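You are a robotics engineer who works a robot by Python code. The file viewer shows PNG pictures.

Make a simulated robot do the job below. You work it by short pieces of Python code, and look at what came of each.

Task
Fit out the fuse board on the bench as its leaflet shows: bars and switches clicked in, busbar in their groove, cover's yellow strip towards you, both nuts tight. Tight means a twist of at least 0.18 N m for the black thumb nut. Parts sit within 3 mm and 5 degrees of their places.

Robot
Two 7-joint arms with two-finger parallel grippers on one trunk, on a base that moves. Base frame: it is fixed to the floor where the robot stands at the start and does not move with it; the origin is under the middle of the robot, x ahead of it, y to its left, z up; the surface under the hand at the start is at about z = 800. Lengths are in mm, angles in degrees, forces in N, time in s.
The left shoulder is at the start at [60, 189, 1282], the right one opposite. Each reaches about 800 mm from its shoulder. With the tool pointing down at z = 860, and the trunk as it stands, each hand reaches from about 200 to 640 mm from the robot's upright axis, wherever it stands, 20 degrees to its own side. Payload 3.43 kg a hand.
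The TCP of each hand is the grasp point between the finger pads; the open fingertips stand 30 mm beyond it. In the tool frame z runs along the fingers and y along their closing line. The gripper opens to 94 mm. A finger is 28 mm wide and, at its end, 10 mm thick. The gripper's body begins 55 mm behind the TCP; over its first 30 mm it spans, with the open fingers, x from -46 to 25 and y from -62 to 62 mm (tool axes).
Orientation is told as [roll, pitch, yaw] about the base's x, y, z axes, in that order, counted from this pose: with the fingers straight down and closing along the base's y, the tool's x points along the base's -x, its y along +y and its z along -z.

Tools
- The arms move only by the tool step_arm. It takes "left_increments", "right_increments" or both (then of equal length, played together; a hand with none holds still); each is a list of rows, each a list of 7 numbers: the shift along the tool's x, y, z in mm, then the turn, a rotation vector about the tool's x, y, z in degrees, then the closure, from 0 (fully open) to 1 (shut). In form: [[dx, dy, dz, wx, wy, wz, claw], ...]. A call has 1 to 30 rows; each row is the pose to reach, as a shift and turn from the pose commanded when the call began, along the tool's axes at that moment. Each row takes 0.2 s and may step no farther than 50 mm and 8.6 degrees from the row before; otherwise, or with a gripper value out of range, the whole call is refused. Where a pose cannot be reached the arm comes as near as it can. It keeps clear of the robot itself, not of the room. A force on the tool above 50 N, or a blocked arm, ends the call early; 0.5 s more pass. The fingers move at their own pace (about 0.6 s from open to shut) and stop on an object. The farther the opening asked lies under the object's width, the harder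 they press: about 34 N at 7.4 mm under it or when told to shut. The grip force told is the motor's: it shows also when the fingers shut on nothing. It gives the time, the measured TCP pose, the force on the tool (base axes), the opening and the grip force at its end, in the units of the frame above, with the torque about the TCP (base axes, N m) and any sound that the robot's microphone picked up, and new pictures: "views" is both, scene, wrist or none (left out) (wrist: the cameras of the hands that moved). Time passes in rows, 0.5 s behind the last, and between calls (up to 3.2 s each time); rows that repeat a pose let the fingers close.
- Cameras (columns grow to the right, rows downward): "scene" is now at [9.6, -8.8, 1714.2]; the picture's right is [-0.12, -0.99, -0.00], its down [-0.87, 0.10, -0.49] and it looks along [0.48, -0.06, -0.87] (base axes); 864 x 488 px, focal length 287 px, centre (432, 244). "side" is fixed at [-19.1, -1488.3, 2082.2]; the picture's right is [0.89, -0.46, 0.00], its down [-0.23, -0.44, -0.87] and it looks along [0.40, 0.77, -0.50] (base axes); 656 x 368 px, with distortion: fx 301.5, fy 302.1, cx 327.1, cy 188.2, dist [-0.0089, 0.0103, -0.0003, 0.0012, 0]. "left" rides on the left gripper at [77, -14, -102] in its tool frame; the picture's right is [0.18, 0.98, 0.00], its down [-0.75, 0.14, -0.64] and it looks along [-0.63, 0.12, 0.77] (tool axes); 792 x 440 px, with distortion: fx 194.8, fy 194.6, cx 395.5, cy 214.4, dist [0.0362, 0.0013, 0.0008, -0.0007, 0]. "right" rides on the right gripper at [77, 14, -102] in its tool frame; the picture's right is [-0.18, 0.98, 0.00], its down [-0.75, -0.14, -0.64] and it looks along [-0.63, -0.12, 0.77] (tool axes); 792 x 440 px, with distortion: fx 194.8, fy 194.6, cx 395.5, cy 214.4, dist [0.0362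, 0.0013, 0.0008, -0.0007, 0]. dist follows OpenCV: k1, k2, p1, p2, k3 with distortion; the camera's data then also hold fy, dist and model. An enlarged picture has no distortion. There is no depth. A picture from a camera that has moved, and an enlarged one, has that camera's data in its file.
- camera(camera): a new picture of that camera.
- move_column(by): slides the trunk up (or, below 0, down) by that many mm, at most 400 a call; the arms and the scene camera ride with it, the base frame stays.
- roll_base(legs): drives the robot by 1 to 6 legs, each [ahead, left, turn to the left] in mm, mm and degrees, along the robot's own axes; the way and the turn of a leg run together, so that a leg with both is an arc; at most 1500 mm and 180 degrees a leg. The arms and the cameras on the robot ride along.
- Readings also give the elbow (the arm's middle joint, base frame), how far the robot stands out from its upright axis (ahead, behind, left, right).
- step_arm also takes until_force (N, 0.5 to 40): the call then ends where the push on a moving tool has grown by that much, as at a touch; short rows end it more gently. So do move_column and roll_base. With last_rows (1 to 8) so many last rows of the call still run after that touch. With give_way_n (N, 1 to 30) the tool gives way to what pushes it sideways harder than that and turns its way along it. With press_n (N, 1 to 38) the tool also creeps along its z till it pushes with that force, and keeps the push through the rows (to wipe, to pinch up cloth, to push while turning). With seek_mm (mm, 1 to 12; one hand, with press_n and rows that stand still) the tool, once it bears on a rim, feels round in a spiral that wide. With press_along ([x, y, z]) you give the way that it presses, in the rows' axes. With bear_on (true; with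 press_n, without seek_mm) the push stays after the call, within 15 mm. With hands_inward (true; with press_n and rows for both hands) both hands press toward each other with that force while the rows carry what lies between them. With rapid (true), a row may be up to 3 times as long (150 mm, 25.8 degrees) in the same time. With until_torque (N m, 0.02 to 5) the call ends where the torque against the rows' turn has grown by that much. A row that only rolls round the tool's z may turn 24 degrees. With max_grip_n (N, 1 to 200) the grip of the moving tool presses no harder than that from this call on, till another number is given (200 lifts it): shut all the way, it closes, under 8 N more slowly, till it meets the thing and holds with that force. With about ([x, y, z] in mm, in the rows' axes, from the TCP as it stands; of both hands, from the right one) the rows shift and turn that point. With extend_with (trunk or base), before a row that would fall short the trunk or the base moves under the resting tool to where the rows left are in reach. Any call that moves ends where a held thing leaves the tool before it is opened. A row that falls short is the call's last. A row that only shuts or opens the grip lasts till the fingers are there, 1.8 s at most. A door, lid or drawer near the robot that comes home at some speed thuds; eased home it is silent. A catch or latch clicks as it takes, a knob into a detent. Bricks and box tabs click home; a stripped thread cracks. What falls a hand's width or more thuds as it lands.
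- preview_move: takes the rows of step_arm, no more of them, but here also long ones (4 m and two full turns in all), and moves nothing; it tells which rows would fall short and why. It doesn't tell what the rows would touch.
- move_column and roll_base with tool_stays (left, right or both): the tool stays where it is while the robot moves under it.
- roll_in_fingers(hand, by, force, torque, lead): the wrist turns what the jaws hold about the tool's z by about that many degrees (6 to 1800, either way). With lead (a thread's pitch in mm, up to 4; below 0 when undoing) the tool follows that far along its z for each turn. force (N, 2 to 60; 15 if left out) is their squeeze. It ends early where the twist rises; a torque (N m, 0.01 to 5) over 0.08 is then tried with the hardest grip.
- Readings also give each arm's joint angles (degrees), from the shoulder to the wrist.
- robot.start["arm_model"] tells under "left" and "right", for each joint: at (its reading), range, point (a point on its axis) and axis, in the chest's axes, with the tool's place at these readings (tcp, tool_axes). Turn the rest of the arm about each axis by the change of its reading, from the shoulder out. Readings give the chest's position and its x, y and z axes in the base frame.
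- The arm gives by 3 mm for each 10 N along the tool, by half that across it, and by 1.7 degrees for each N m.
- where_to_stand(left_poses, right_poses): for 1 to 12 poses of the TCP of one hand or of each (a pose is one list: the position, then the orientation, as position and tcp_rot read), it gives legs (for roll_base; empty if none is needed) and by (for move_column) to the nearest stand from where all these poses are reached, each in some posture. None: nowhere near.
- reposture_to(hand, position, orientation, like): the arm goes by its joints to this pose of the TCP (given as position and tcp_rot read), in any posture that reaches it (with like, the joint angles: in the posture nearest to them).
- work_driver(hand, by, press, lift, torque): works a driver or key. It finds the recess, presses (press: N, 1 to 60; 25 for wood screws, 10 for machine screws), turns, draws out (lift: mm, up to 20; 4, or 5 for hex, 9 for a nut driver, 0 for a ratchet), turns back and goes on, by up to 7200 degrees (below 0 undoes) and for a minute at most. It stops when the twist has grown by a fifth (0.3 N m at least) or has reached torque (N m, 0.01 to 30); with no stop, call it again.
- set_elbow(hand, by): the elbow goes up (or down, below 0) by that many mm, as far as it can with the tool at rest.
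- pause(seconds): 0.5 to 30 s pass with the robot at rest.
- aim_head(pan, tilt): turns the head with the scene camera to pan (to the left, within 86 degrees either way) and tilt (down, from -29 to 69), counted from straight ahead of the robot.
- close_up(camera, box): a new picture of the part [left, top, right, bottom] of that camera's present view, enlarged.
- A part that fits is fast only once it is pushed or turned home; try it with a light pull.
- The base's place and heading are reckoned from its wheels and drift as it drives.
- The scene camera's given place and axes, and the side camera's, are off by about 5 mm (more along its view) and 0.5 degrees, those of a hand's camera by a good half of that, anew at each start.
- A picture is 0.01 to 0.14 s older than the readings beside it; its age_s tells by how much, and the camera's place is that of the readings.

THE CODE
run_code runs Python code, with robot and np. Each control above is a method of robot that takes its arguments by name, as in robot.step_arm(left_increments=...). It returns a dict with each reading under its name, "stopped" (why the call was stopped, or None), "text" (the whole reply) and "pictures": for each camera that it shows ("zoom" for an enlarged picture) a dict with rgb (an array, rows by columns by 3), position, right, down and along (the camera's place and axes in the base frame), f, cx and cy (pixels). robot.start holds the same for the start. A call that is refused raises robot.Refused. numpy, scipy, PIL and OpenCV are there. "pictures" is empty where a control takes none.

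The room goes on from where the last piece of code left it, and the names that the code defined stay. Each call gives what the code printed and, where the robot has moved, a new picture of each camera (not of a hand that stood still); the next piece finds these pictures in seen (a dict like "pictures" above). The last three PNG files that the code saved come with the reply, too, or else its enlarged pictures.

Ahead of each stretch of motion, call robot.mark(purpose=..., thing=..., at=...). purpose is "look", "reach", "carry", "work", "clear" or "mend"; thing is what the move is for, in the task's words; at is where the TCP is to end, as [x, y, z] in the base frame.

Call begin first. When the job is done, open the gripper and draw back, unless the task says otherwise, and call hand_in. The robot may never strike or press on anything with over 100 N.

Request:
begin()

```text
The code runs in /workdir/runs/start0.
time_s: 0.0
left_position: [445.4, 234.8, 1140.2]
left_tcp_rot: [0.0, 0.1, 0.0]
left_force: [1.7, 0.1, 0.6]
left_torque: [0.0, 0.0, -0.03]
left_opening: 94.0
left_gripper_force: 0.1
left_joint angles: [7.0, 27.6, 6.1, 107.8, 0.0, 38.6, -7.0]
left_elbow: [248.9, 209.0, 1536.7]
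right_position: [351.4, -396.0, 1105.8]
right_tcp_rot: [0.0, 0.1, 0.0]
right_force: [-0.2, -0.4, -0.2]
right_torque: [-0.04, 0.03, 0.02]
right_opening: 94.4
right_gripper_force: 0.1
right_joint angles: [35.3, 20.9, 20.9, 107.4, 0.0, 30.8, -35.3]
right_elbow: [215.3, -298.7, 1525.0]
trunk travel left (down, up): [-854.0, 136.0]
robot x, y, heading: [-3.5, 3.2, -0.1]
stands out: [492.0, 230.0, 297.0, 458.0]
chest position: [1.7, -0.2, 1281.6]
chest axes: [[1.0, 0.0, -0.0015], [0.0, 1.0, 0.0005], [0.0015, -0.0005, 1.0]]
head pan, tilt: [-6.8, 60.8]
at 0 s; pictures: scene, right, left, side
```

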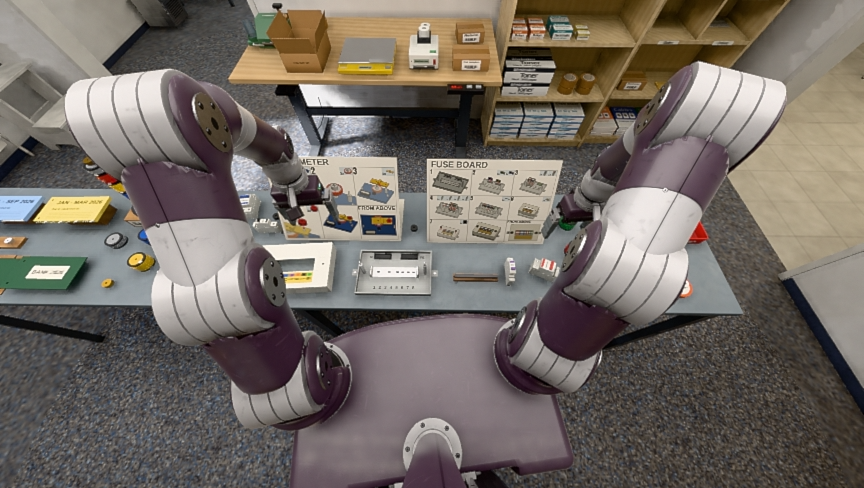

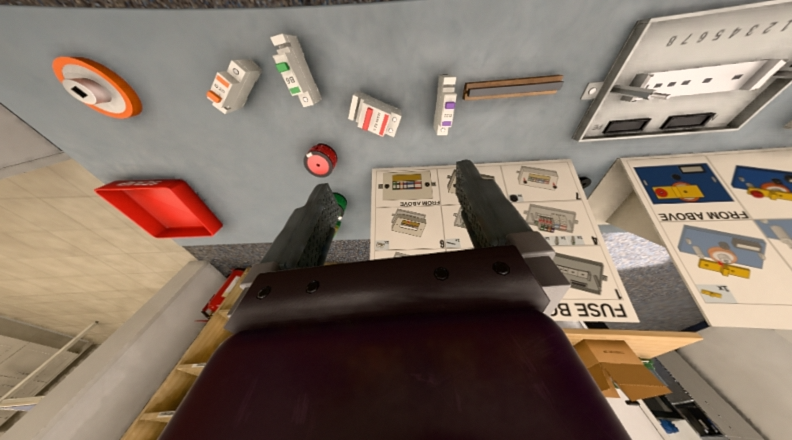

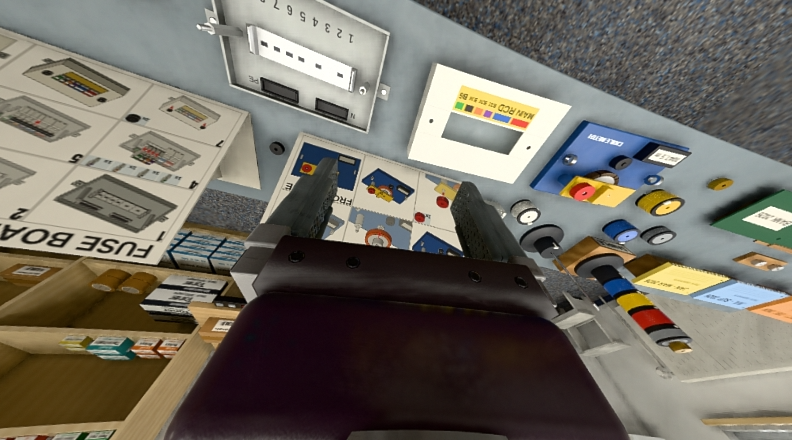

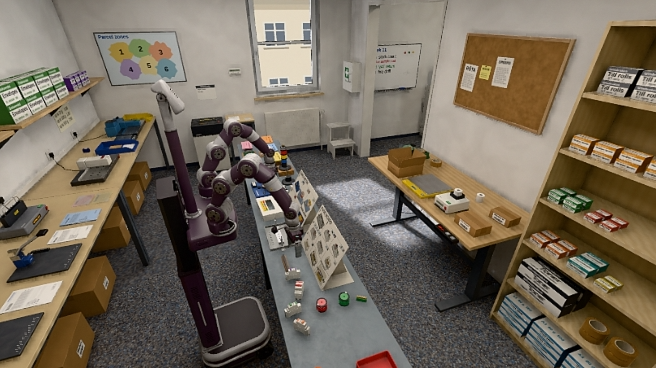

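```python
from PIL import Image
import os
print(os.getcwd())
def save(p,name):
    Image.fromarray(np.asarray(p['rgb']).astype(np.uint8)).save(name)
r=robot.close_up(camera='scene',box=[420,150,570,250])
print(r['text']); print(r['pictures']['zoom'].keys(), r['pictures']['zoom']['rgb'].shape)
save(r['pictures']['zoom'],'leaf.png')
print(robot.start.keys())
print(robot.start['arm_model'])
```

```text
/workdir/runs/start0
4.88 times; it has an f, cx and cy of its own
dict_keys(['position', 'right', 'down', 'along', 'f', 'cx', 'cy', 'age_s', 'rgb']) (488, 864, 3)
dict_keys(['stopped', 'text', 'time_s', 'left_position', 'left_tcp_rot', 'left_force', 'left_torque', 'left_opening', 'left_gripper_force', 'left_joint angles', 'left_elbow', 'right_position', 'right_tcp_rot', 'right_force', 'right_torque', 'right_opening', 'right_gripper_force', 'right_joint angles', 'right_elbow', 'trunk travel left (down, up)', 'robot x, y, heading', 'stands out', 'chest position', 'chest axes', 'head pan, tilt', 'pictures', 'arm_model'])
{'left': {'at': [7.01, 27.57, 6.05, 107.79, 0.01, 38.57, -7.01], 'range': [[-129.0, 129.0], [-18.0, 155.0], [-26.0, 95.0], [2.0, 147.0], [-164.0, 164.0], [-115.0, 55.0], [-172.0, 172.0]], 'point': [[58.2, 189.4, -99.6], [58.0, 189.4, 0.4], [130.8, 198.5, 141.2], [246.5, 212.8, 254.4], [327.1, 222.6, 208.5], [441.1, 236.6, 64.9], [441.3, 236.5, -5.1]], 'axis': [[-0.0015, 0.0005, 1.0], [-0.122, 0.9925, -0.0007], [-0.122, 0.9925, -0.0007], [-0.122, 0.9925, -0.0007], [-0.6203, -0.0757, 0.7807], [-0.1221, 0.9925, -0.0007], [-0.0019, 0.0005, 1.0]], 'slides': [False, False, False, False, False, False, False], 'tcp': [441.5, 236.5, -140.1], 'tool_axes': [[-1.0, 0.0, -0.0019], [0.0, 1.0, -0.0005], [0.0019, -0.0005, -1.0]]}, 'right': {'at': [35.31, 20.94, 20.91, 107.36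, 0.03, 30.77, -35.33], 'range': [[-129.0, 129.0], [-18.0, 155.0], [-26.0, 95.0], [2.0, 147.0], [-164.0, 164.0], [-115.0, 55.0], [-172.0, 172.0]], 'point': [[58.2, -188.3, -99.4], [58.0, -188.2, 0.6], [104.1, -220.9, 148.9], [211.5, -297.0, 244.3], [272.1, -339.9, 187.8], [349.1, -394.4, 29.9], [349.3, -394.4, -40.1]], 'axis': [[0.0015, -0.0005, -1.0], [0.5779, 0.8161, 0.0005], [0.5779, 0.8161, 0.0005], [0.5779, 0.8161, 0.0005], [0.4191, -0.2963, -0.8583], [0.5783, 0.8158, 0.0008], [0.002, -0.0005, -1.0]], 'slides': [False, False, False, False, False, False, False], 'tcp': [349.5, -394.5, -175.1], 'tool_axes': [[-1.0, -0.0001, -0.002], [-0.0001, 1.0, -0.0005], [0.002, -0.0005, -1.0]]}}
at 0 s; pictures: leaf.png
```

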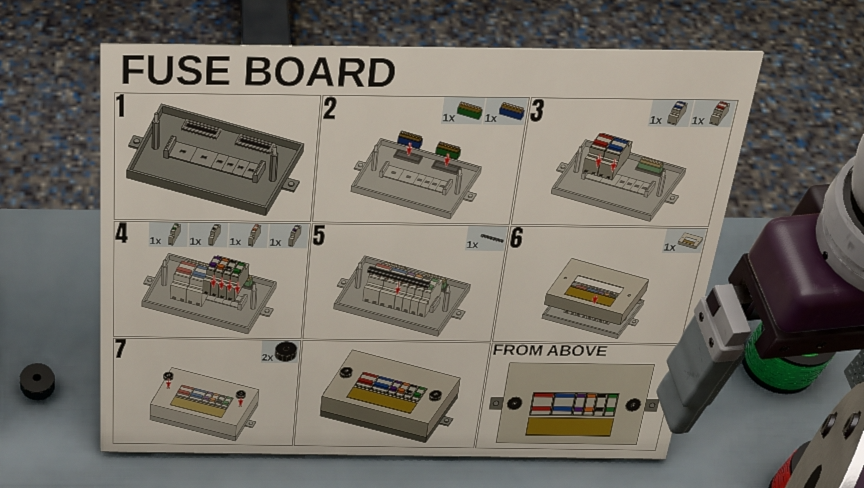

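```python
def zoom(cam,box,name=None):
    r=robot.close_up(camera=cam,box=box)
    p=r['pictures']['zoom']
    if name: save(p,name)
    return p
zoom('scene',[468,167,562,199],'a.png')
zoom('scene',[424,192,518,222],'b.png')
zoom('scene',[468,215,552,246],'c.png')
```

```text
at 0 s; pictures: a.png, b.png, c.png
```

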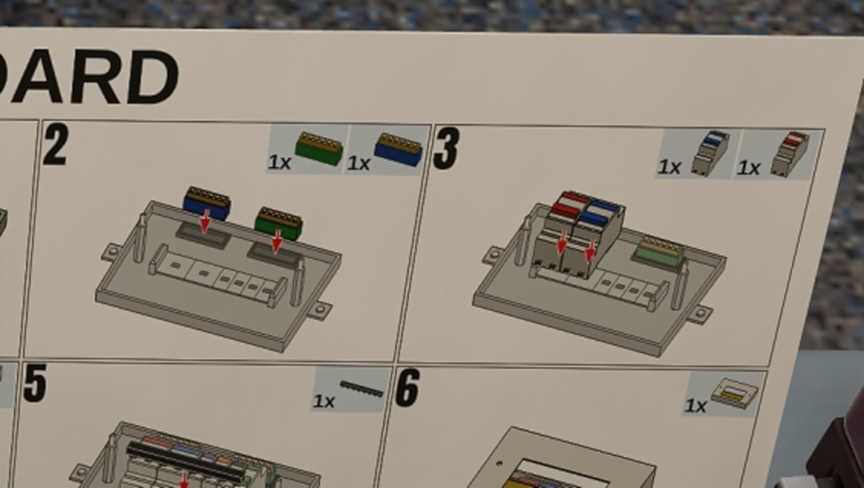

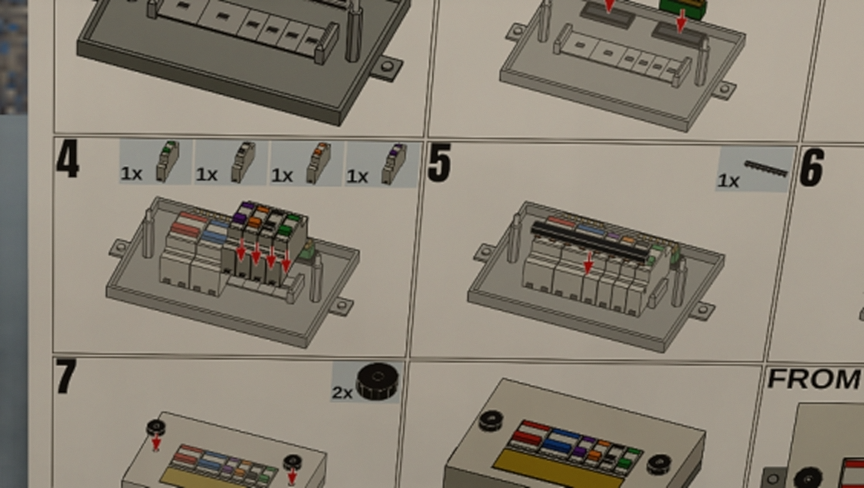

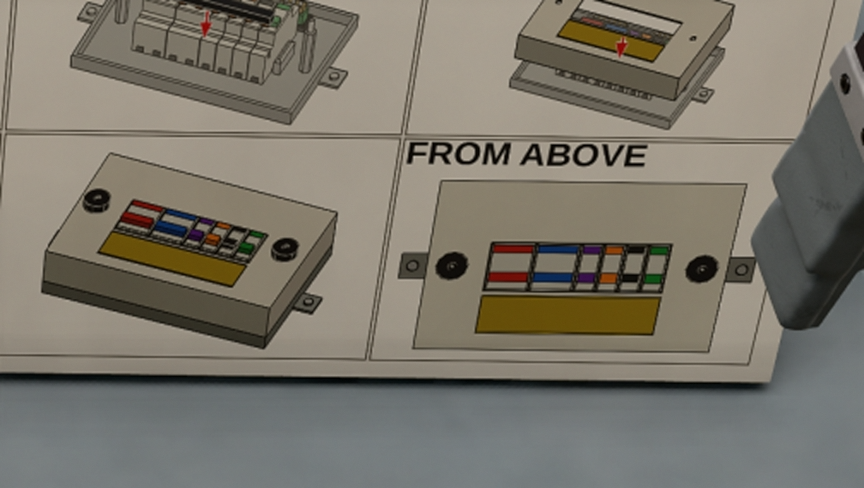

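```python
Z={}
Z['base']=zoom('scene',[345,235,455,305],'a.png')
Z['r']=zoom('scene',[440,215,600,305],'b.png')
Z['l']=zoom('scene',[200,185,370,305],'c.png')
```

```text
at 0 s; pictures: a.png, b.png, c.png
```

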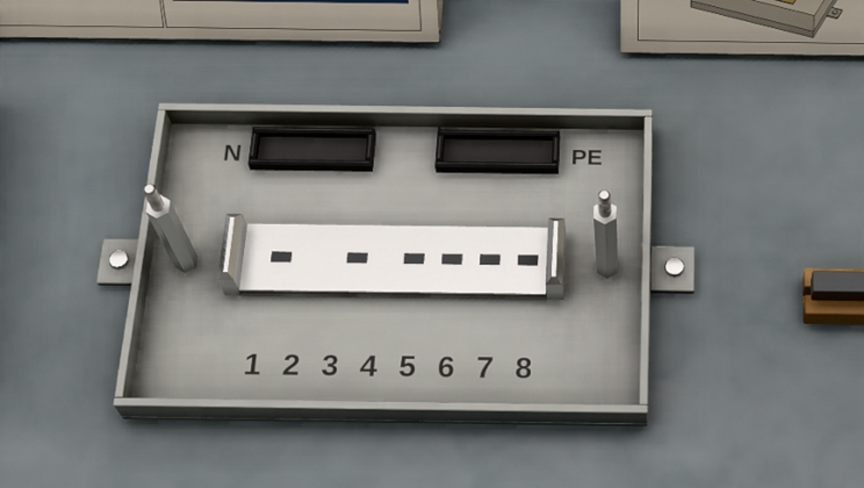

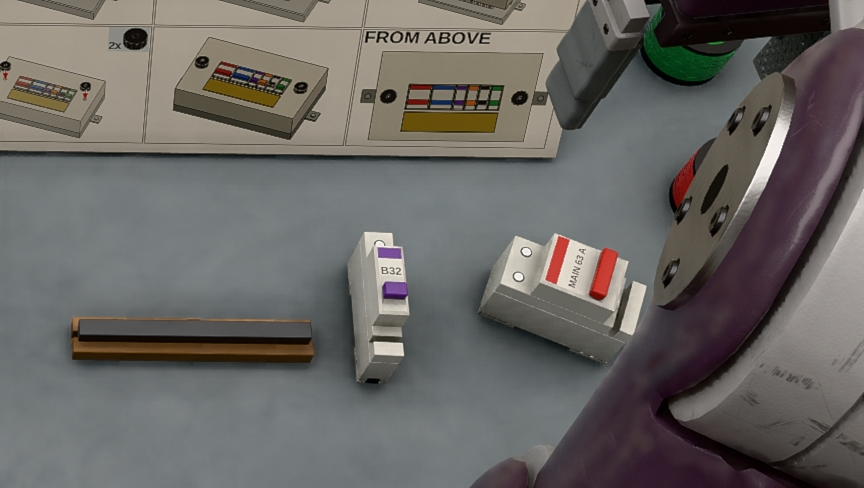

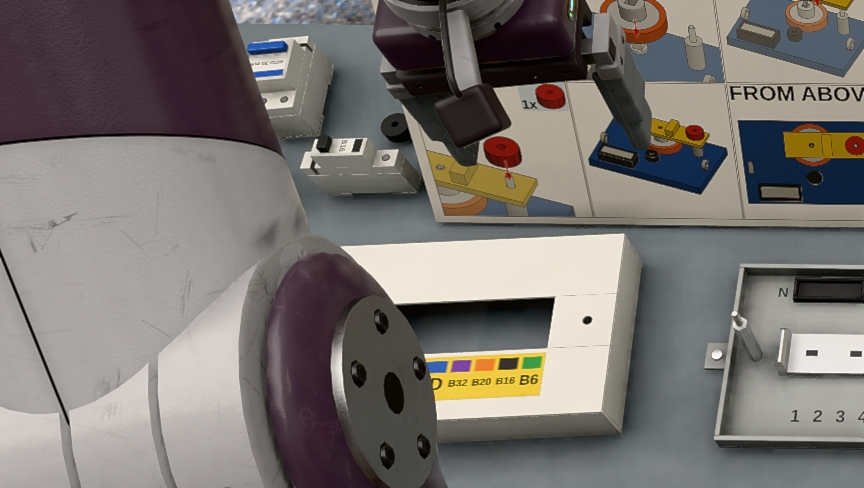

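```python
Z['rw']=zoom('right',[180,10,480,200],'a.png')
Z['side']=zoom('side',[250,240,410,350],'b.png')
Z['side2']=zoom('side',[225,150,345,260],'c.png')
```

```text
at 0 s; pictures: a.png, b.png, c.png
```

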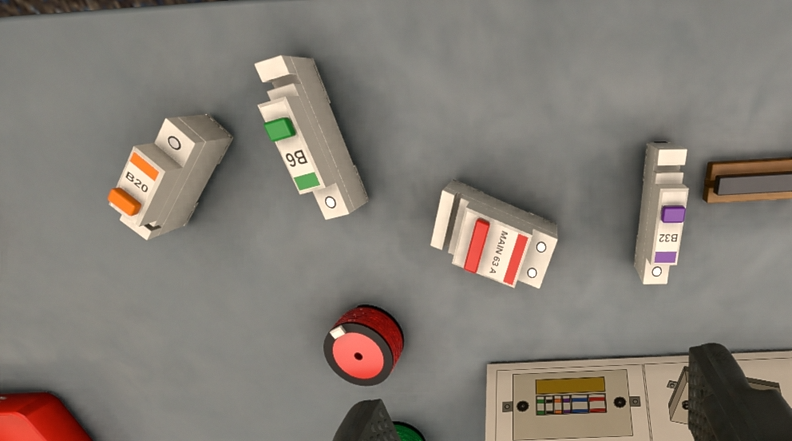

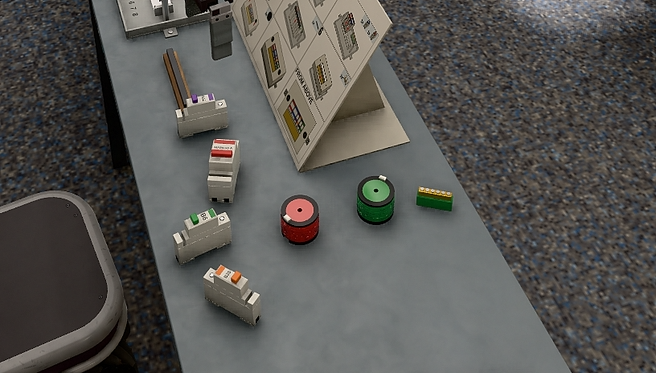

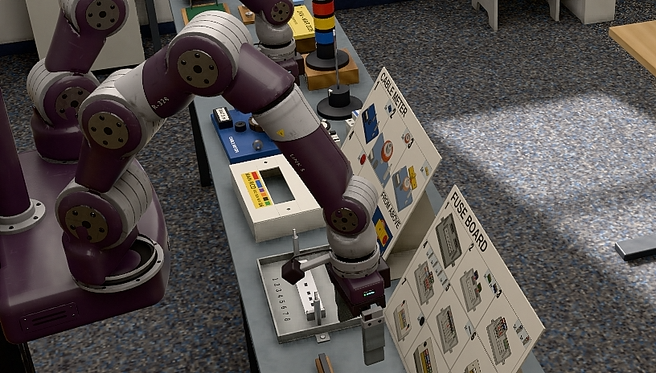

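```python
Z['lw']=zoom('left',[380,40,700,300],'a.png')
Z['l2']=zoom('scene',[0,170,180,300],'b.png')
Z['mid']=zoom('scene',[215,170,305,240],'c.png')
for k,p in Z.items(): print(k,{a:(np.round(p[a],4).tolist()) for a in p if a!='rgb'},p['rgb'].shape)
for k,p in robot.start['pictures'].items(): print(k,{a:p[a] for a in p if a!='rgb'},p['rgb'].shape)
```

```text
base {'position': [9.6, -8.8, 1714.2], 'right': [-0.1185, -0.993, -0.0003], 'down': [-0.8671, 0.1036, -0.4872], 'along': [0.4838, -0.0575, -0.8733], 'f': 2000.3, 'cx': 655.1, 'cy': 62.7, 'age_s': 0.045} (488, 864, 3)
r {'position': [9.6, -8.8, 1714.2], 'right': [-0.1185, -0.993, -0.0003], 'down': [-0.8671, 0.1036, -0.4872], 'along': [0.4838, -0.0575, -0.8733], 'f': 1549.4, 'cx': -43.2, 'cy': 157.6, 'age_s': 0.045} (488, 864, 3)
l {'position': [9.6, -8.8, 1714.2], 'right': [-0.1185, -0.993, -0.0003], 'down': [-0.8671, 0.1036, -0.4872], 'along': [0.4838, -0.0575, -0.8733], 'f': 1166.8, 'cx': 1029.8, 'cy': 239.9, 'age_s': 0.045} (488, 864, 3)
rw {'position': [276.2, -381.6, 1207.0], 'right': [0.1849, 0.9827, 0.0004], 'down': [0.7537, -0.142, 0.6417], 'along': [0.6307, -0.1184, -0.7669], 'f': 469.9, 'cx': 543.4, 'cy': 474.3, 'age_s': 0.035} (441, 792, 3)
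side {'position': [-19.1, -1488.3, 2082.2], 'right': [0.8901, -0.4558, 0.0], 'down': [-0.2262, -0.4417, -0.8682], 'along': [0.3957, 0.7727, -0.4963], 'f': 1020.0, 'cx': 318.6, 'cy': -175.0, 'age_s': 0.051} (373, 656, 3)
side2 {'position': [-19.1, -1488.3, 2082.2], 'right': [0.8901, -0.4558, 0.0], 'down': [-0.2262, -0.4417, -0.8682], 'along': [0.3957, 0.7727, -0.4963], 'f': 1022.3, 'cx': 471.2, 'cy': 129.5, 'age_s': 0.051} (373, 656, 3)
lw {'position': [368.0, 219.4, 1241.5], 'right': [-0.1845, 0.9828, -0.0009], 'down': [0.7541, 0.1421, 0.6412], 'along': [0.6304, 0.1176, -0.7674], 'f': 336.7, 'cx': 165.6, 'cy': 293.8, 'age_s': 0.05} (441, 792, 3)
l2 {'position': [9.6, -8.8, 1714.2], 'right': [-0.1185, -0.993, -0.0003], 'down': [-0.8671, 0.1036, -0.4872], 'along': [0.4838, -0.0575, -0.8733], 'f': 1077.1, 'cx': 1621.7, 'cy': 277.8, 'age_s': 0.045} (488, 864, 3)
mid {'position': [9.6, -8.8, 1714.2], 'right': [-0.1185, -0.993, -0.0003], 'down': [-0.8671, 0.1036, -0.4872], 'along': [0.4838, -0.0575, -0.8733], 'f': 2000.3, 'cx': 1631.1, 'cy': 515.9, 'age_s': 0.045} (488, 864, 3)
scene {'position': array([   9.6,   -8.8, 1714.2]), 'right': array([-1.185e-01, -9.930e-01, -3.000e-04]), 'down': array([-0.8671,  0.1036, -0.4872]), 'along': array([ 0.4838, -0.0575, -0.8733]), 'f': 286.9, 'cx': 432.0, 'cy': 244.0, 'age_s': 0.045} (488, 864, 3)
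right {'position': array([ 276.2, -381.6, 1207. ]), 'right': array([1.849e-01, 9.827e-01, 4.000e-04]), 'down': array([ 0.7537, -0.142 ,  0.6417]), 'along': array([ 0.6307, -0.1184, -0.7669]), 'f': 194.8, 'cx': 395.5, 'cy': 214.4, 'fy': 194.6, 'dist': array([ 0.0362,  0.0013,  0.0008, -0.0007,  0.    ]), 'model': 'radial', 'age_s': 0.035} (440, 792, 3)
left {'position': array([ 368. ,  219.4, 1241.5]), 'right': array([-1.845e-01,  9.828e-01, -9.000e-04]), 'down': array([0.7541, 0.1421, 0.6412]), 'along': array([ 0.6304,  0.1176, -0.7674]), 'f': 194.8, 'cx': 395.5, 'cy': 214.4, 'fy': 194.6, 'dist': array([ 0.0362,  0.0013,  0.0008, -0.0007,  0.    ]), 'model': 'radial', 'age_s': 0.05} (440, 792, 3)
side {'position': array([  -19.1, -1488.3,  2082.2]), 'right': array([ 0.8901, -0.4558,  0.    ]), 'down': array([-0.2262, -0.4417, -0.8682]), 'along': array([ 0.3957,  0.7727, -0.4963]), 'f': 301.5, 'cx': 327.1, 'cy': 188.2, 'fy': 302.1, 'dist': array([-0.0089,  0.0103, -0.0003,  0.0012,  0.    ]), 'model': 'radial', 'age_s': 0.051} (368, 656, 3)
at 0 s; pictures: a.png, b.png, c.png
```

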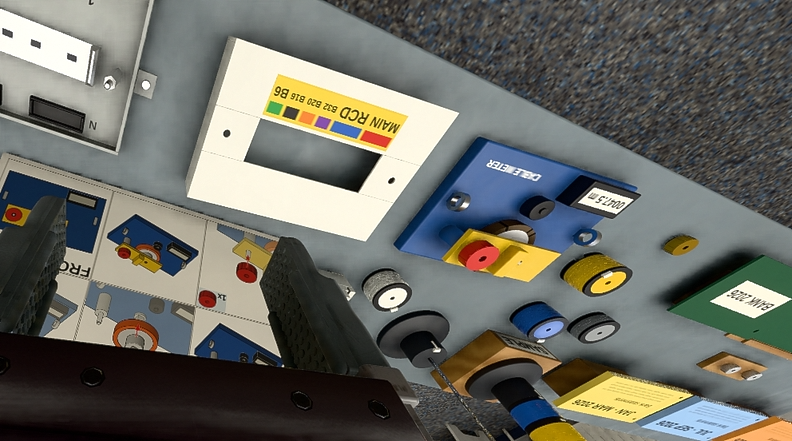

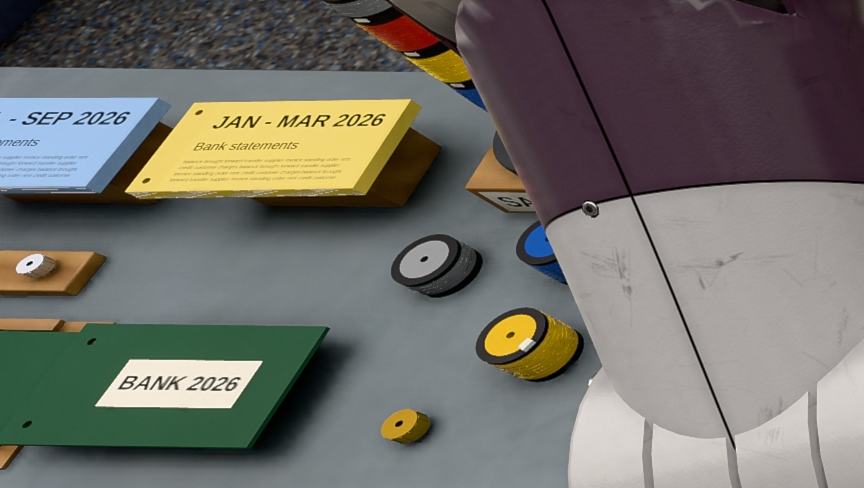

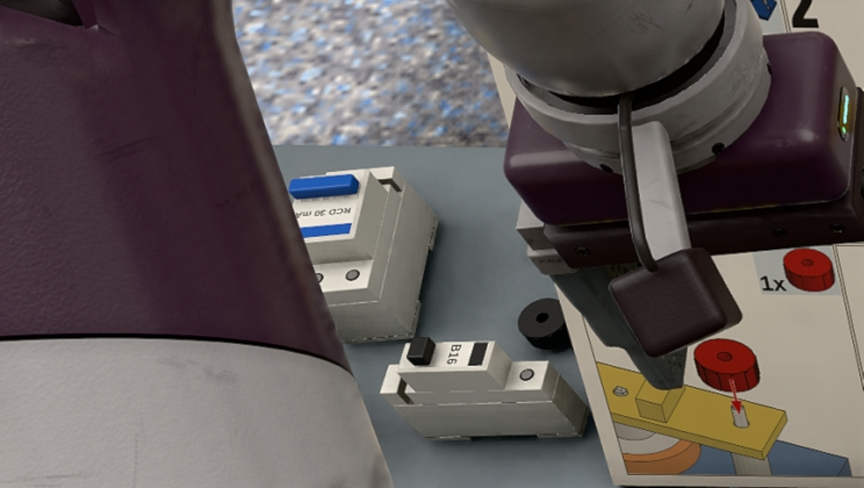

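```python
import cv2
from scipy.spatial.transform import Rotation as Rot
np.set_printoptions(precision=2,suppress=True,linewidth=160)
def ray(p,u,v):
    fx=p['f']; fy=p.get('fy',fx)
    if 'dist' in p and p['dist'] is not None:
        K=np.array([[fx,0,p['cx']],[0,fy,p['cy']],[0,0,1.]])
        x,y=cv2.undistortPoints(np.array([[[u,v]]],float),K,np.array(p['dist'],float))[0,0]
    else: x,y=(u-p['cx'])/fx,(v-p['cy'])/fy
    d=np.array(p['right'])*x+np.array(p['down'])*y+np.array(p['along'])
    return np.array(p['position'],float),d/np.linalg.norm(d)
def onz(p,u,v,z):
    o,d=ray(p,u,v); return o+d*(z-o[2])/d[2]
def proj(p,X):
    X=np.array(X,float)-np.array(p['position']); 
    x=X@np.array(p['right']);y=X@np.array(p['down']);z=X@np.array(p['along'])
    x=x/z;y=y/z
    if 'dist' in p:
        k1,k2,p1,p2,k3=p['dist']; r2=x*x+y*y; s=1+k1*r2+k2*r2*r2+k3*r2**3
        x,y=x*s+2*p1*x*y+p2*(r2+2*x*x),y*s+p1*(r2+2*y*y)+2*p2*x*y
    return np.stack([p['f']*x+p['cx'],p.get('fy',p['f'])*y+p['cy']],-1)
def tri(*obs):
    A=np.zeros((3,3));b=np.zeros(3);rs=[]
    for p,u,v in obs:
        o,d=ray(p,u,v);M=np.eye(3)-np.outer(d,d);A+=M;b+=M@o;rs.append((o,M))
    X=np.linalg.solve(A,b)
    return X,[float(np.linalg.norm(M@(X-o))) for o,M in rs]
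Z['s3']=zoom('side',[255,135,320,200],'a.png')
Z['sm']=zoom('scene',[375,175,455,250],'b.png')
Z['rw2']=zoom('right',[500,90,792,330],'c.png')
for n,k,u,v,z in [('rcd','mid',325,205,865),('b16','mid',455,353,865),('nutL','mid',542,318,812),('B32','r',392,270,865),('main','r',577,267,865),('bus','r',195,328,825),('rail','base',393,258,815),('far edge','mid',400,146,800),('leaf l corner','mid',615,485,800),('leaf r corner','r',556,157,800)]:
    print(n,onz(Z[k],u,v,z))
```

```text
rcd [750.77 603.33 865.  ]
b16 [645.48 518.9  865.  ]
nutL [703.1 508.4 812. ]
B32 [ 371.82 -316.16  865.  ]
main [ 360.52 -427.56  865.  ]
bus [ 364.75 -199.48  825.  ]
rail [414.53  71.99 815.  ]
far edge [846.81 615.23 800.  ]
leaf l corner [598.27 461.51 800.  ]
leaf r corner [ 468.47 -471.08  800.  ]
at 0 s; pictures: a.png, b.png, c.png
```

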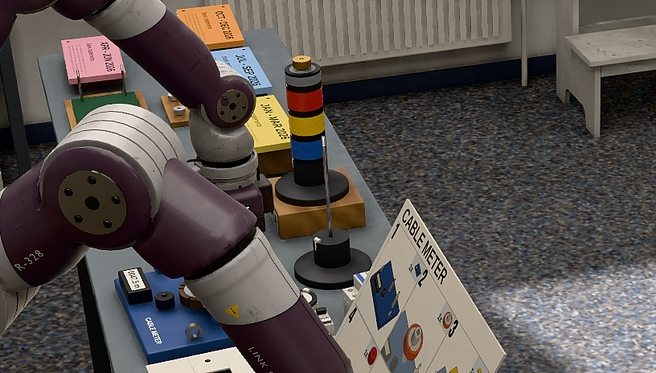

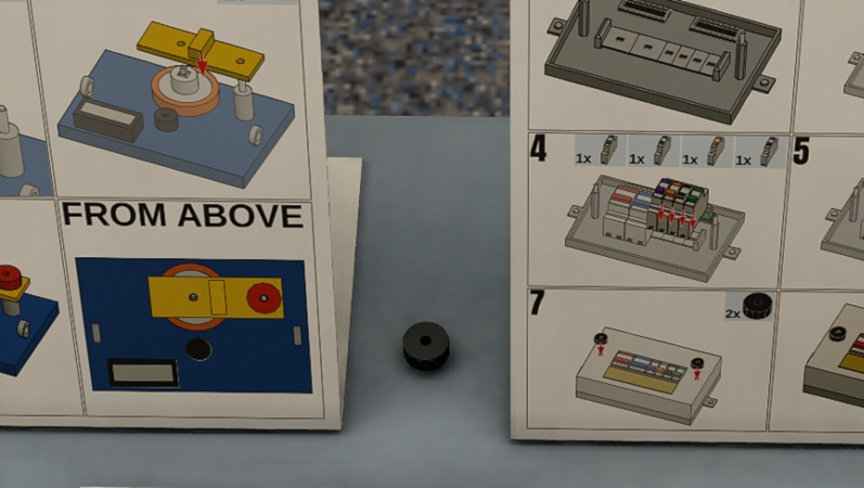

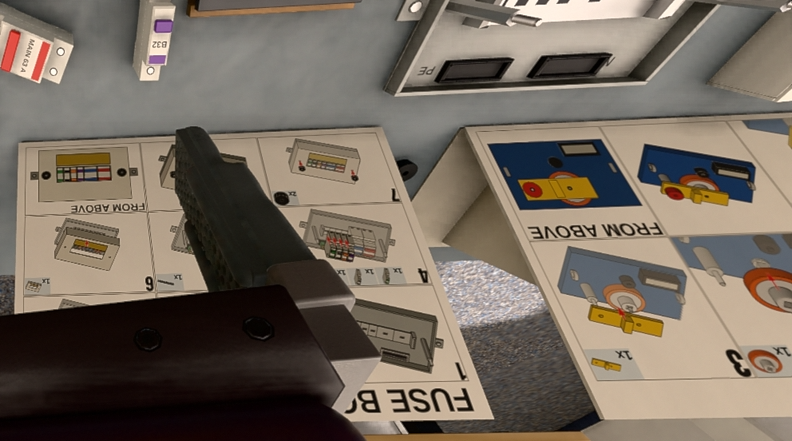

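```python
Z['floor']=zoom('side',[130,150,370,368],'a.png')
Z['floor2']=zoom('scene',[0,260,400,488],'b.png')
Z['floor3']=zoom('scene',[480,180,864,400],'c.png')
```

```text
at 0 s; pictures: a.png, b.png, c.png
```

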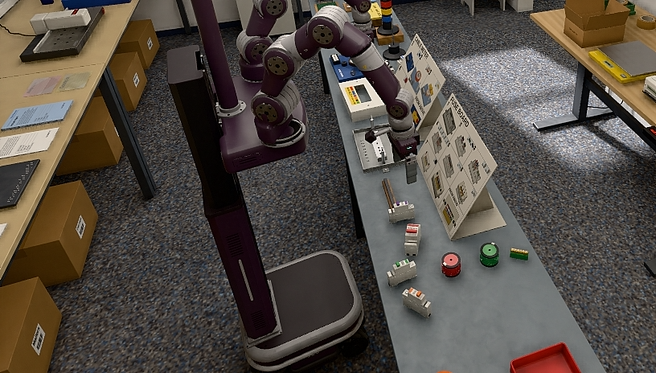

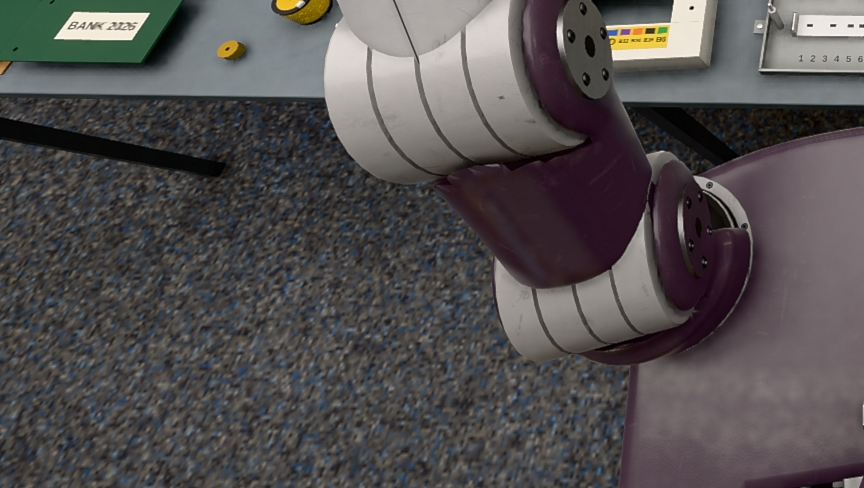

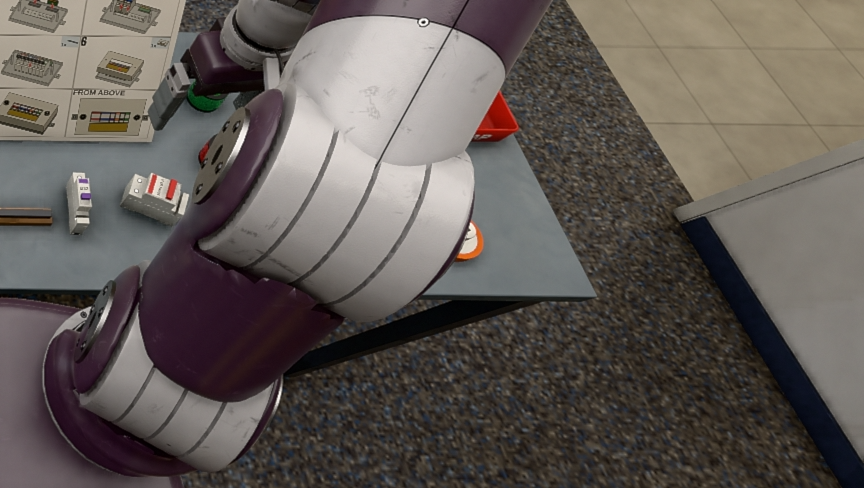

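```python
f=Z['floor']
print('leg foot',onz(f,360,237,0))
print('leg foot L',onz(Z['floor2'],222,172,0))
print('base corners',[onz(f,u,v,200) for u,v in [(340,250),(364,312),(250,360),(240,285)]])
print('edge',[onz(Z['floor2'],u,v,800) for u,v in [(10,93),(320,98),(650,102),(860,105)]],[onz(Z['floor3'],u,v,800) for u,v in [(10,289),(595,296),(500,95)]])
print('rear bench',[onz(f,u,v,800) for u,v in [(0,280),(100,75),(140,5)]], onz(f,150,197,0))
# triangulations
print('B32 lever',tri((Z['r'],396,289),(Z['rw'],674,214),(Z['side'],196,98)))
print('main lever',tri((Z['r'],605,273),(Z['rw'],476,246),(Z['side'],223,152)))
print('B6 lever',tri((Z['rw'],278,131),(Z['side'],195,217)))
print('B20 lever',tri((Z['rw'],122,203),(Z['side'],237,277)))
print('leaflet corner',tri((Z['r'],556,157),(Z['rw'],487,364),(Z['side'],298,169)))
print('green bar',onz(Z['side'],435,193,822))
print('green spool',onz(Z['side'],376,190,835),'red spool',onz(Z['side'],300,210,835))
print('nut mid',onz(Z['sm'],426,340,812))
S=robot.start['pictures']
print('leaflet top R',tri((S['scene'],562,160),(Z['floor'],498,165)))
print('leaflet top L',tri((S['scene'],427,159),(Z['floor'],452,94)))
print('meter top R',tri((S['scene'],397,158),(Z['floor'],446,79)))
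print('meter top L',onz(Z['s3'],408,198,1010))
b=Z['base']
print('stud R top',tri((b,604,195),(Z['side2'],319,293),(Z['rw2'],537,22)))
print('stud L top',tri((b,150,188),(Z['side2'],295,230),(Z['lw'],106,88)))
print('tab L',tri((b,118,259),(Z['lw'],146,86)))
print('tab R',tri((b,674,267),(Z['rw2'],416,7)))
```

```text
leg foot [369.81 405.27   0.  ]
leg foot L [ 552.41 1832.48    0.  ]
base corners [array([229.09, 192.22, 200.  ]), array([ 230.05, -153.78,  200.  ]), array([-203.5 , -149.32,  200.  ]), array([-196.4 ,  204.82,  200.  ])]
edge [array([ 460.88, 1345.8 ,  800.  ]), array([396.45, 872.26, 800.  ]), array([330.55, 372.73, 800.  ]), array([288.14,  56.66, 800.  ])] [array([ 254.52, -190.82,  800.  ]), array([  143.92, -1030.24,   800.  ]), array([  486.76, -1091.86,   800.  ])]
rear bench [array([-757.29,    0.06,  800.  ]), array([-597.53, 1221.1 ,  800.  ]), array([-446.1 , 2110.66,  800.  ])] [-594.46 1220.9     0.  ]
B32 lever (array([ 356.67, -312.33,  873.51]), [0.8072113288841061, 1.802660444996002, 2.5965203418092875])
main lever (array([ 351.55, -439.2 ,  874.97]), [1.3029984688382268, 2.3025267779851526, 2.873393974639784])
B6 lever (array([ 271.01, -533.41,  878.33]), [1.3214349718199825, 1.321434971819819])
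B20 lever (array([ 286.31, -648.66,  876.39]), [1.4941578974925411, 1.4941578974926073])
leaflet corner (array([ 465.05, -468.2 ,  808.69]), [1.4736084740454534, 2.1164565503581443, 2.254310206017135])
green bar [ 627.97 -614.48  822.  ]
green spool [ 544.78 -578.01  835.  ] red spool [ 426.03 -558.52  835.  ]
nut mid [588.22 -10.43 812.  ]
leaflet top R (array([ 618.39, -486.96, 1064.72]), [0.6764126106296467, 0.6764126106298133])
leaflet top L (array([ 672.03,  -72.29, 1062.47]), [1.1642446451255972, 1.1642446451258728])
meter top R (array([ 690.  ,   20.9 , 1066.33]), [3.473804379051106, 3.4738043790516087])
meter top L [ 789.81  544.21 1010.  ]
stud R top (array([405.58, -31.54, 883.43]), [1.8272369788402305, 4.881243361742983, 4.201767552616046])
stud L top (array([431.95, 174.88, 884.25]), [0.45861306590948586, 2.025022592366351, 1.6673048569409927])
tab L (array([434.63, 208.53, 803.79]), [0.7662207124427662, 0.7662207124429025])
tab R (array([397.59, -64.05, 807.23]), [0.6857565042289651, 0.6857565042288128])
at 0 s; pictures: none, as the robot has not moved
```

```python
def cur(cam):
    return robot.camera(camera=cam)['pictures'][cam]
def zat(cam,X,k=6,name=None,p=None):
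    if p is None: p=cur(cam)
    H,W=p['rgb'].shape[:2]
    u,v=proj(p,X); w,h=W/k/2,H/k/2
    u=min(max(u,w),W-w); v=min(max(v,h),H-h)
    return zoom(cam,[float(u-w),float(v-h),float(u+w),float(v+h)],name)
Z['b32s']=zat('scene',[368,-300,840],9,'a.png')
Z['b32r']=zat('right',[368,-300,840],5.5,'b.png')
Z['b32d']=zat('side',[368,-290,840],12,'c.png')
```

```text
at 0 s; pictures: a.png, b.png, c.png
```

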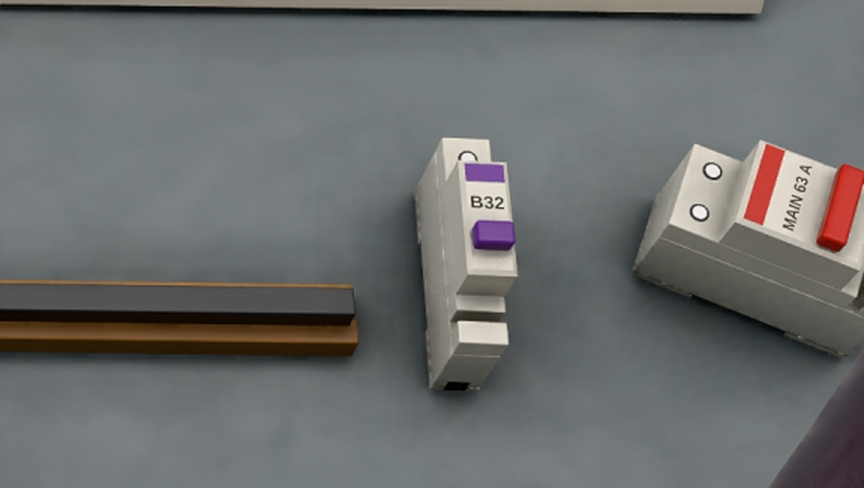

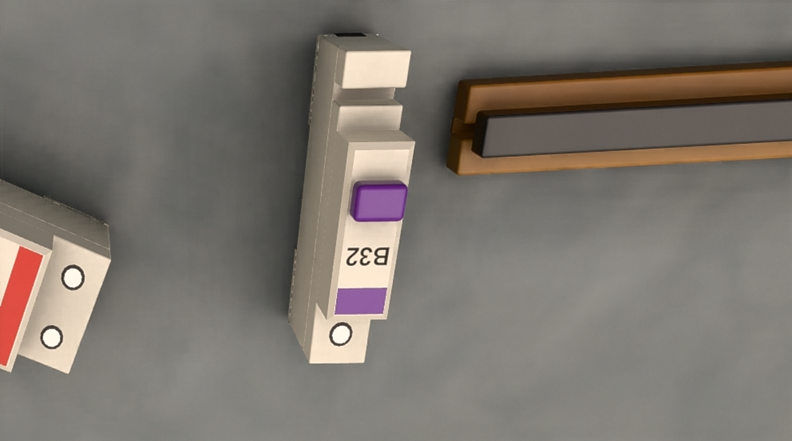

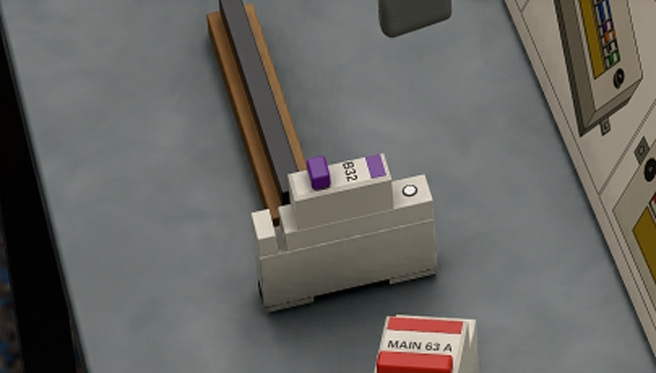

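```python
def onplane(p,u,v,P0,n):
    o,d=ray(p,u,v); return o+d*((np.array(P0)-o)@n)/(d@n)
p=Z['b32d']
A=onz(p,268,310,803);B=onz(p,437,273,803);e=(B-A)/np.linalg.norm(B-A);n=np.array([-e[1],e[0],0]);print(A,B,np.linalg.norm(B-A))
for nm,u,v in [('front top',258,239),('groove f',275,236),('groove r',285,232),('groove bottom',280,251),('nose f base',299,229),('nose f top',295,196),('nose r top',392,177),('nose r base',393,209),('rear top',433,201),('slot f',314,296),('slot r',392,279)]:
    X=onplane(p,u,v,A,n)-A; print(nm,round(X@e,1),round(X[2],1))
s=Z['b32s'];r_=Z['b32r']
for nm,a,b_ in [('nose FL',(467,276),(414,142)),('nose FR',(517,276),(348,142)),('nose RL',(459,162),(387,319)),('nose RR',(507,163),(328,319)),('body FL',(459,342),(411,51)),('body FR',(508,343),(346,51)),('body RL',(443,138),(365,363)),('bottom FL',(430,388),(378,34)),('bus FR',(355,315),(486,112)),('bus RR',(353,287),(482,157))]:
    print(nm,tri((s,*a),(r_,*b_)))
Z['bd']=zat('side',[417,40,830],9,'a.png')
Z['cd']=zat('side',[455,340,830],10,'b.png')
Z['bl']=zoom('left',[190,0,400,140],'c.png')
```

```text
[ 326.12 -315.3   803.  ] [ 404.89 -329.99  803.  ] 80.13530346363697
front top -1.5 45.9
groove f 6.3 45.5
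groove r 11.0 46.7
groove bottom 8.0 35.5
nose f base 17.5 46.7
nose f top 17.0 67.6
nose r top 62.0 66.6
nose r base 61.5 46.6
rear top 80.3 46.3
slot f 21.8 2.5
slot r 58.7 2.5
nose FL (array([ 344.18, -301.26,  864.34]), [0.06593340300456373, 0.06593340300464885])
nose FR (array([ 341.23, -318.83,  865.09]), [0.6037926927143025, 0.6037926927144023])
nose RL (array([ 388.43, -309.14,  865.67]), [0.3318591148426714, 0.33185911484274755])
nose RR (array([ 385.47, -326.34,  865.91]), [0.024024042681099207, 0.02402404268118906])
body FL (array([ 325.91, -298.06,  846.99]), [0.4198147433581333, 0.419814743358229])
body FR (array([ 322.92, -315.41,  847.44]), [0.8043545636085632, 0.8043545636086394])
body RL (array([ 406.98, -312.22,  847.23]), [0.21312138100899622, 0.21312138100910638])
bottom FL (array([ 325.71, -297.63,  802.15]), [0.29439654727546716, 0.2943965472753659])
bus FR (array([ 349.05, -270.3 ,  823.61]), [0.8266066053796761, 0.8266066053798126])
bus RR (array([ 360.05, -271.55,  825.15]), [0.30705731586945617, 0.3070573158694344])
at 0 s; pictures: a.png, b.png, c.png
```

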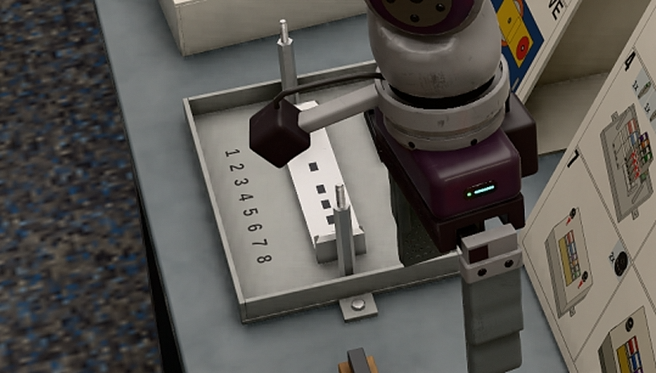

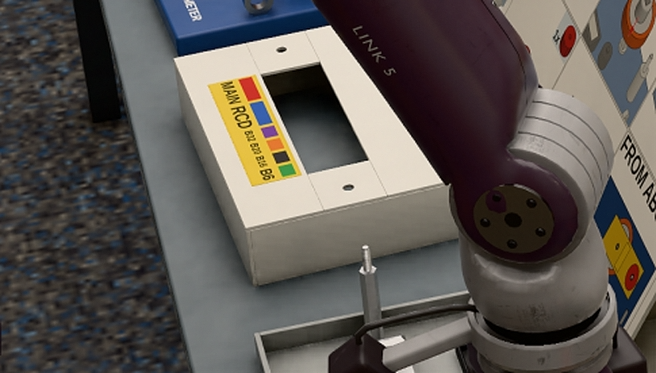

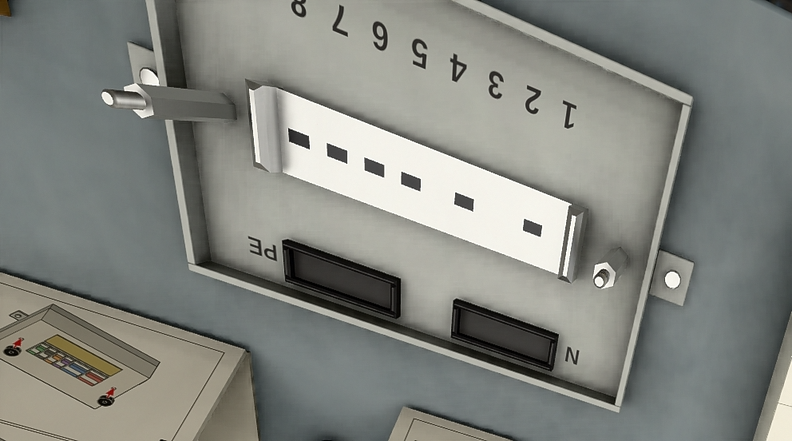

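```python
ang=np.radians(-7.6)
U=np.array([np.cos(ang),np.sin(ang),0]);V=np.array([-np.sin(ang),np.cos(ang),0]);O=np.array([416.5,72.,0])
def tob(X): d=np.array(X)-O; return np.array([d@U,d@V,d[2]])
def fromb(u,v,z): return O+U*u+V*v+np.array([0,0,z])
b=Z['base'];l=Z['bl']
for nm,a,c in [('m1',(281,257),(532,227)),('m2',(357,258),(464,202)),('m3',(414,258.5),(411,182)),('m4',(452,259),(374,168)),('m5',(490,259.5),(337,153)),('m6',(528,260),(299,138)),('tabL',(118,258),(672,280)),('studL',(149,188),(599,282)),('studR',(604,195),(108,97)),('hexL',(158,206),(604,275)),('hexR',(605,211),(138,100)),('cornerRL',(159,103),(620,411)),('cornerRR',(652,110),(189,269)),('cornerFL',(114,404),(693,97)),('N RL',(251,127),(555,372)),('N RR',(375,129),(452,336)),('N FL',(248,163),(559,337)),('N FR',(374,165),(454,300)),('PE RL',(436,128),(400,319)),('PE RR',(560,131),(284,280)),('PE FL',(435,166),(400,281)),('PE FR',(559,168),(282,241))]:
    X,e=tri((b,*a),(l,*c)); print(nm,tob(X),round(e[0],1))
c=Z['cd'];lw=Z['lw'];ls=Z['l']
for nm,obs in [('holeR',[(c,348,187),(lw,227,133),(ls,587,320)]),('holeL',[(c,281,49),(lw,391,181)]),('cFR',[(c,246,228),(lw,231,36),(ls,602,412)]),('cFL',[(c,174,58),(lw,458,112)]),('cRR',[(lw,188,197),(ls,624,233)]),('cFRb',[(c,254,286),(ls,621,433)]),('wRR',[(c,368,161),(lw,244,161),(ls,555,296)]),('wFR',[(c,307,173),(lw,261,117),(ls,549,347)]),('wRL',[(c,320,63),(lw,360,192)]),('wFL',[(c,261,74),(lw,383,153)])]:
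    X,e=tri(*obs); print(nm,tob(X),np.round(e,1))
Z['bus1']=zat('right',[362,-200,820],5,'a.png')
Z['bus2']=zoom('scene',[486,192,522,212],'b.png')
Z['gb']=zat('side',[600,-610,815],12,'c.png')
```

```text
m1 [ -1.22  56.02 810.4 ] 1.2
m2 [ -0.65  18.85 808.99] 1.1
m3 [ -0.46  -9.12 808.57] 1.2
m4 [ -0.53 -27.88 808.8 ] 1.2
m5 [ -0.75 -46.49 808.76] 1.4
m6 [ -0.87 -65.12 808.69] 1.5
tabL [ -0.95 137.06 806.72] 0.9
studL [ -0.92 104.22 886.49] 1.3
studR [  -1.22 -104.22  884.26] 1.8
hexL [ -1.24 104.14 867.8 ] 1.3
hexR [  -0.94 -104.24  866.26] 1.8
cornerRL [ 78.27 125.13 818.76] 1.8
cornerRR [  79.   -125.18  816.67] 1.4
cornerFL [-80.3  125.11 818.49] 1.4
N RL [ 71.95  79.87 805.91] 1.6
N RR [ 70.99  16.22 806.88] 1.8
N FL [ 50.71  78.92 807.28] 1.8
N FR [ 51.17  15.46 805.32] 2.0
PE RL [ 71.77 -14.72 806.51] 2.1
PE RR [ 70.48 -78.43 808.64] 1.5
PE FL [ 51.08 -15.47 805.22] 1.9
PE FR [ 50.62 -78.58 806.82] 1.3
holeR [  9.43 233.71 850.43] [2.6 2.6 0.2]
holeL [ -3.77 438.97 852.21] [2.1 2.1]
cFR [-69.25 203.09 853.25] [2.8 2.  2.3]
cFL [-84.77 448.43 856.09] [2.2 2.2]
cRR [ 88.34 217.96 853.16] [1.5 1.5]
cFRb [-66.88 207.72 798.53] [1.4 1.4]
wRR [ 30.76 265.03 849.06] [1.8 2.5 0.7]
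wFR [-15.88 259.62 852.09] [2.8 3.2 0.9]
wRL [ 21.45 418.4  845.48] [3.2 3.2]
wFL [-25.78 407.01 852.64] [3.3 3.3]
at 0 s; pictures: a.png, b.png, c.png
```

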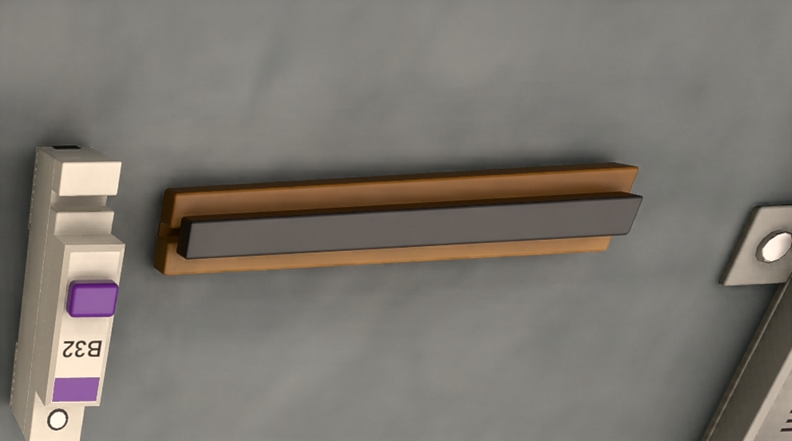

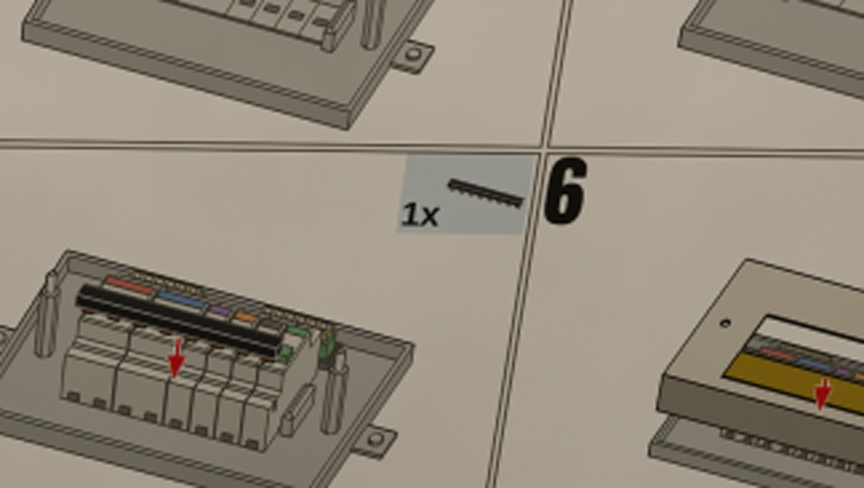

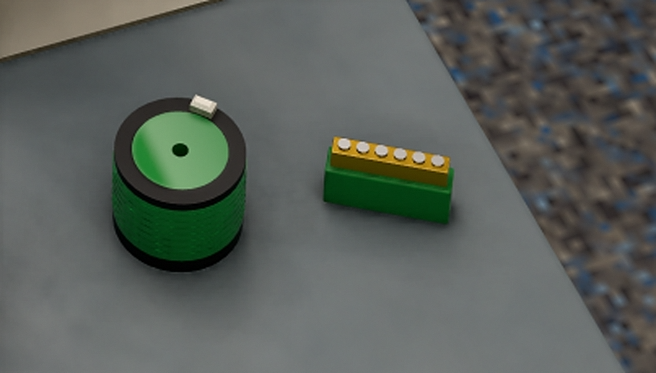

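```python
Z['rb']=zoom('side',[185,270,305,368],'a.png')
Z['leg']=zoom('scene',[280,295,370,350],'b.png')
r=robot.where_to_stand(left_poses=[[751,603,880,0,0,-97],[645,519,880,0,0,-7],[790,490,840,0,0,-97]])
print(r['text'])
r=robot.where_to_stand(right_poses=[[628,-614,840,0,0,45]])
print(r['text'])
```

```text
legs: [[300.0, 150.0, 0.0]]
by: -100.0
legs: [[225.0, -225.0, 0.0]]
by: 0.0
at 0 s; pictures: scene, side, a.png, b.png
```

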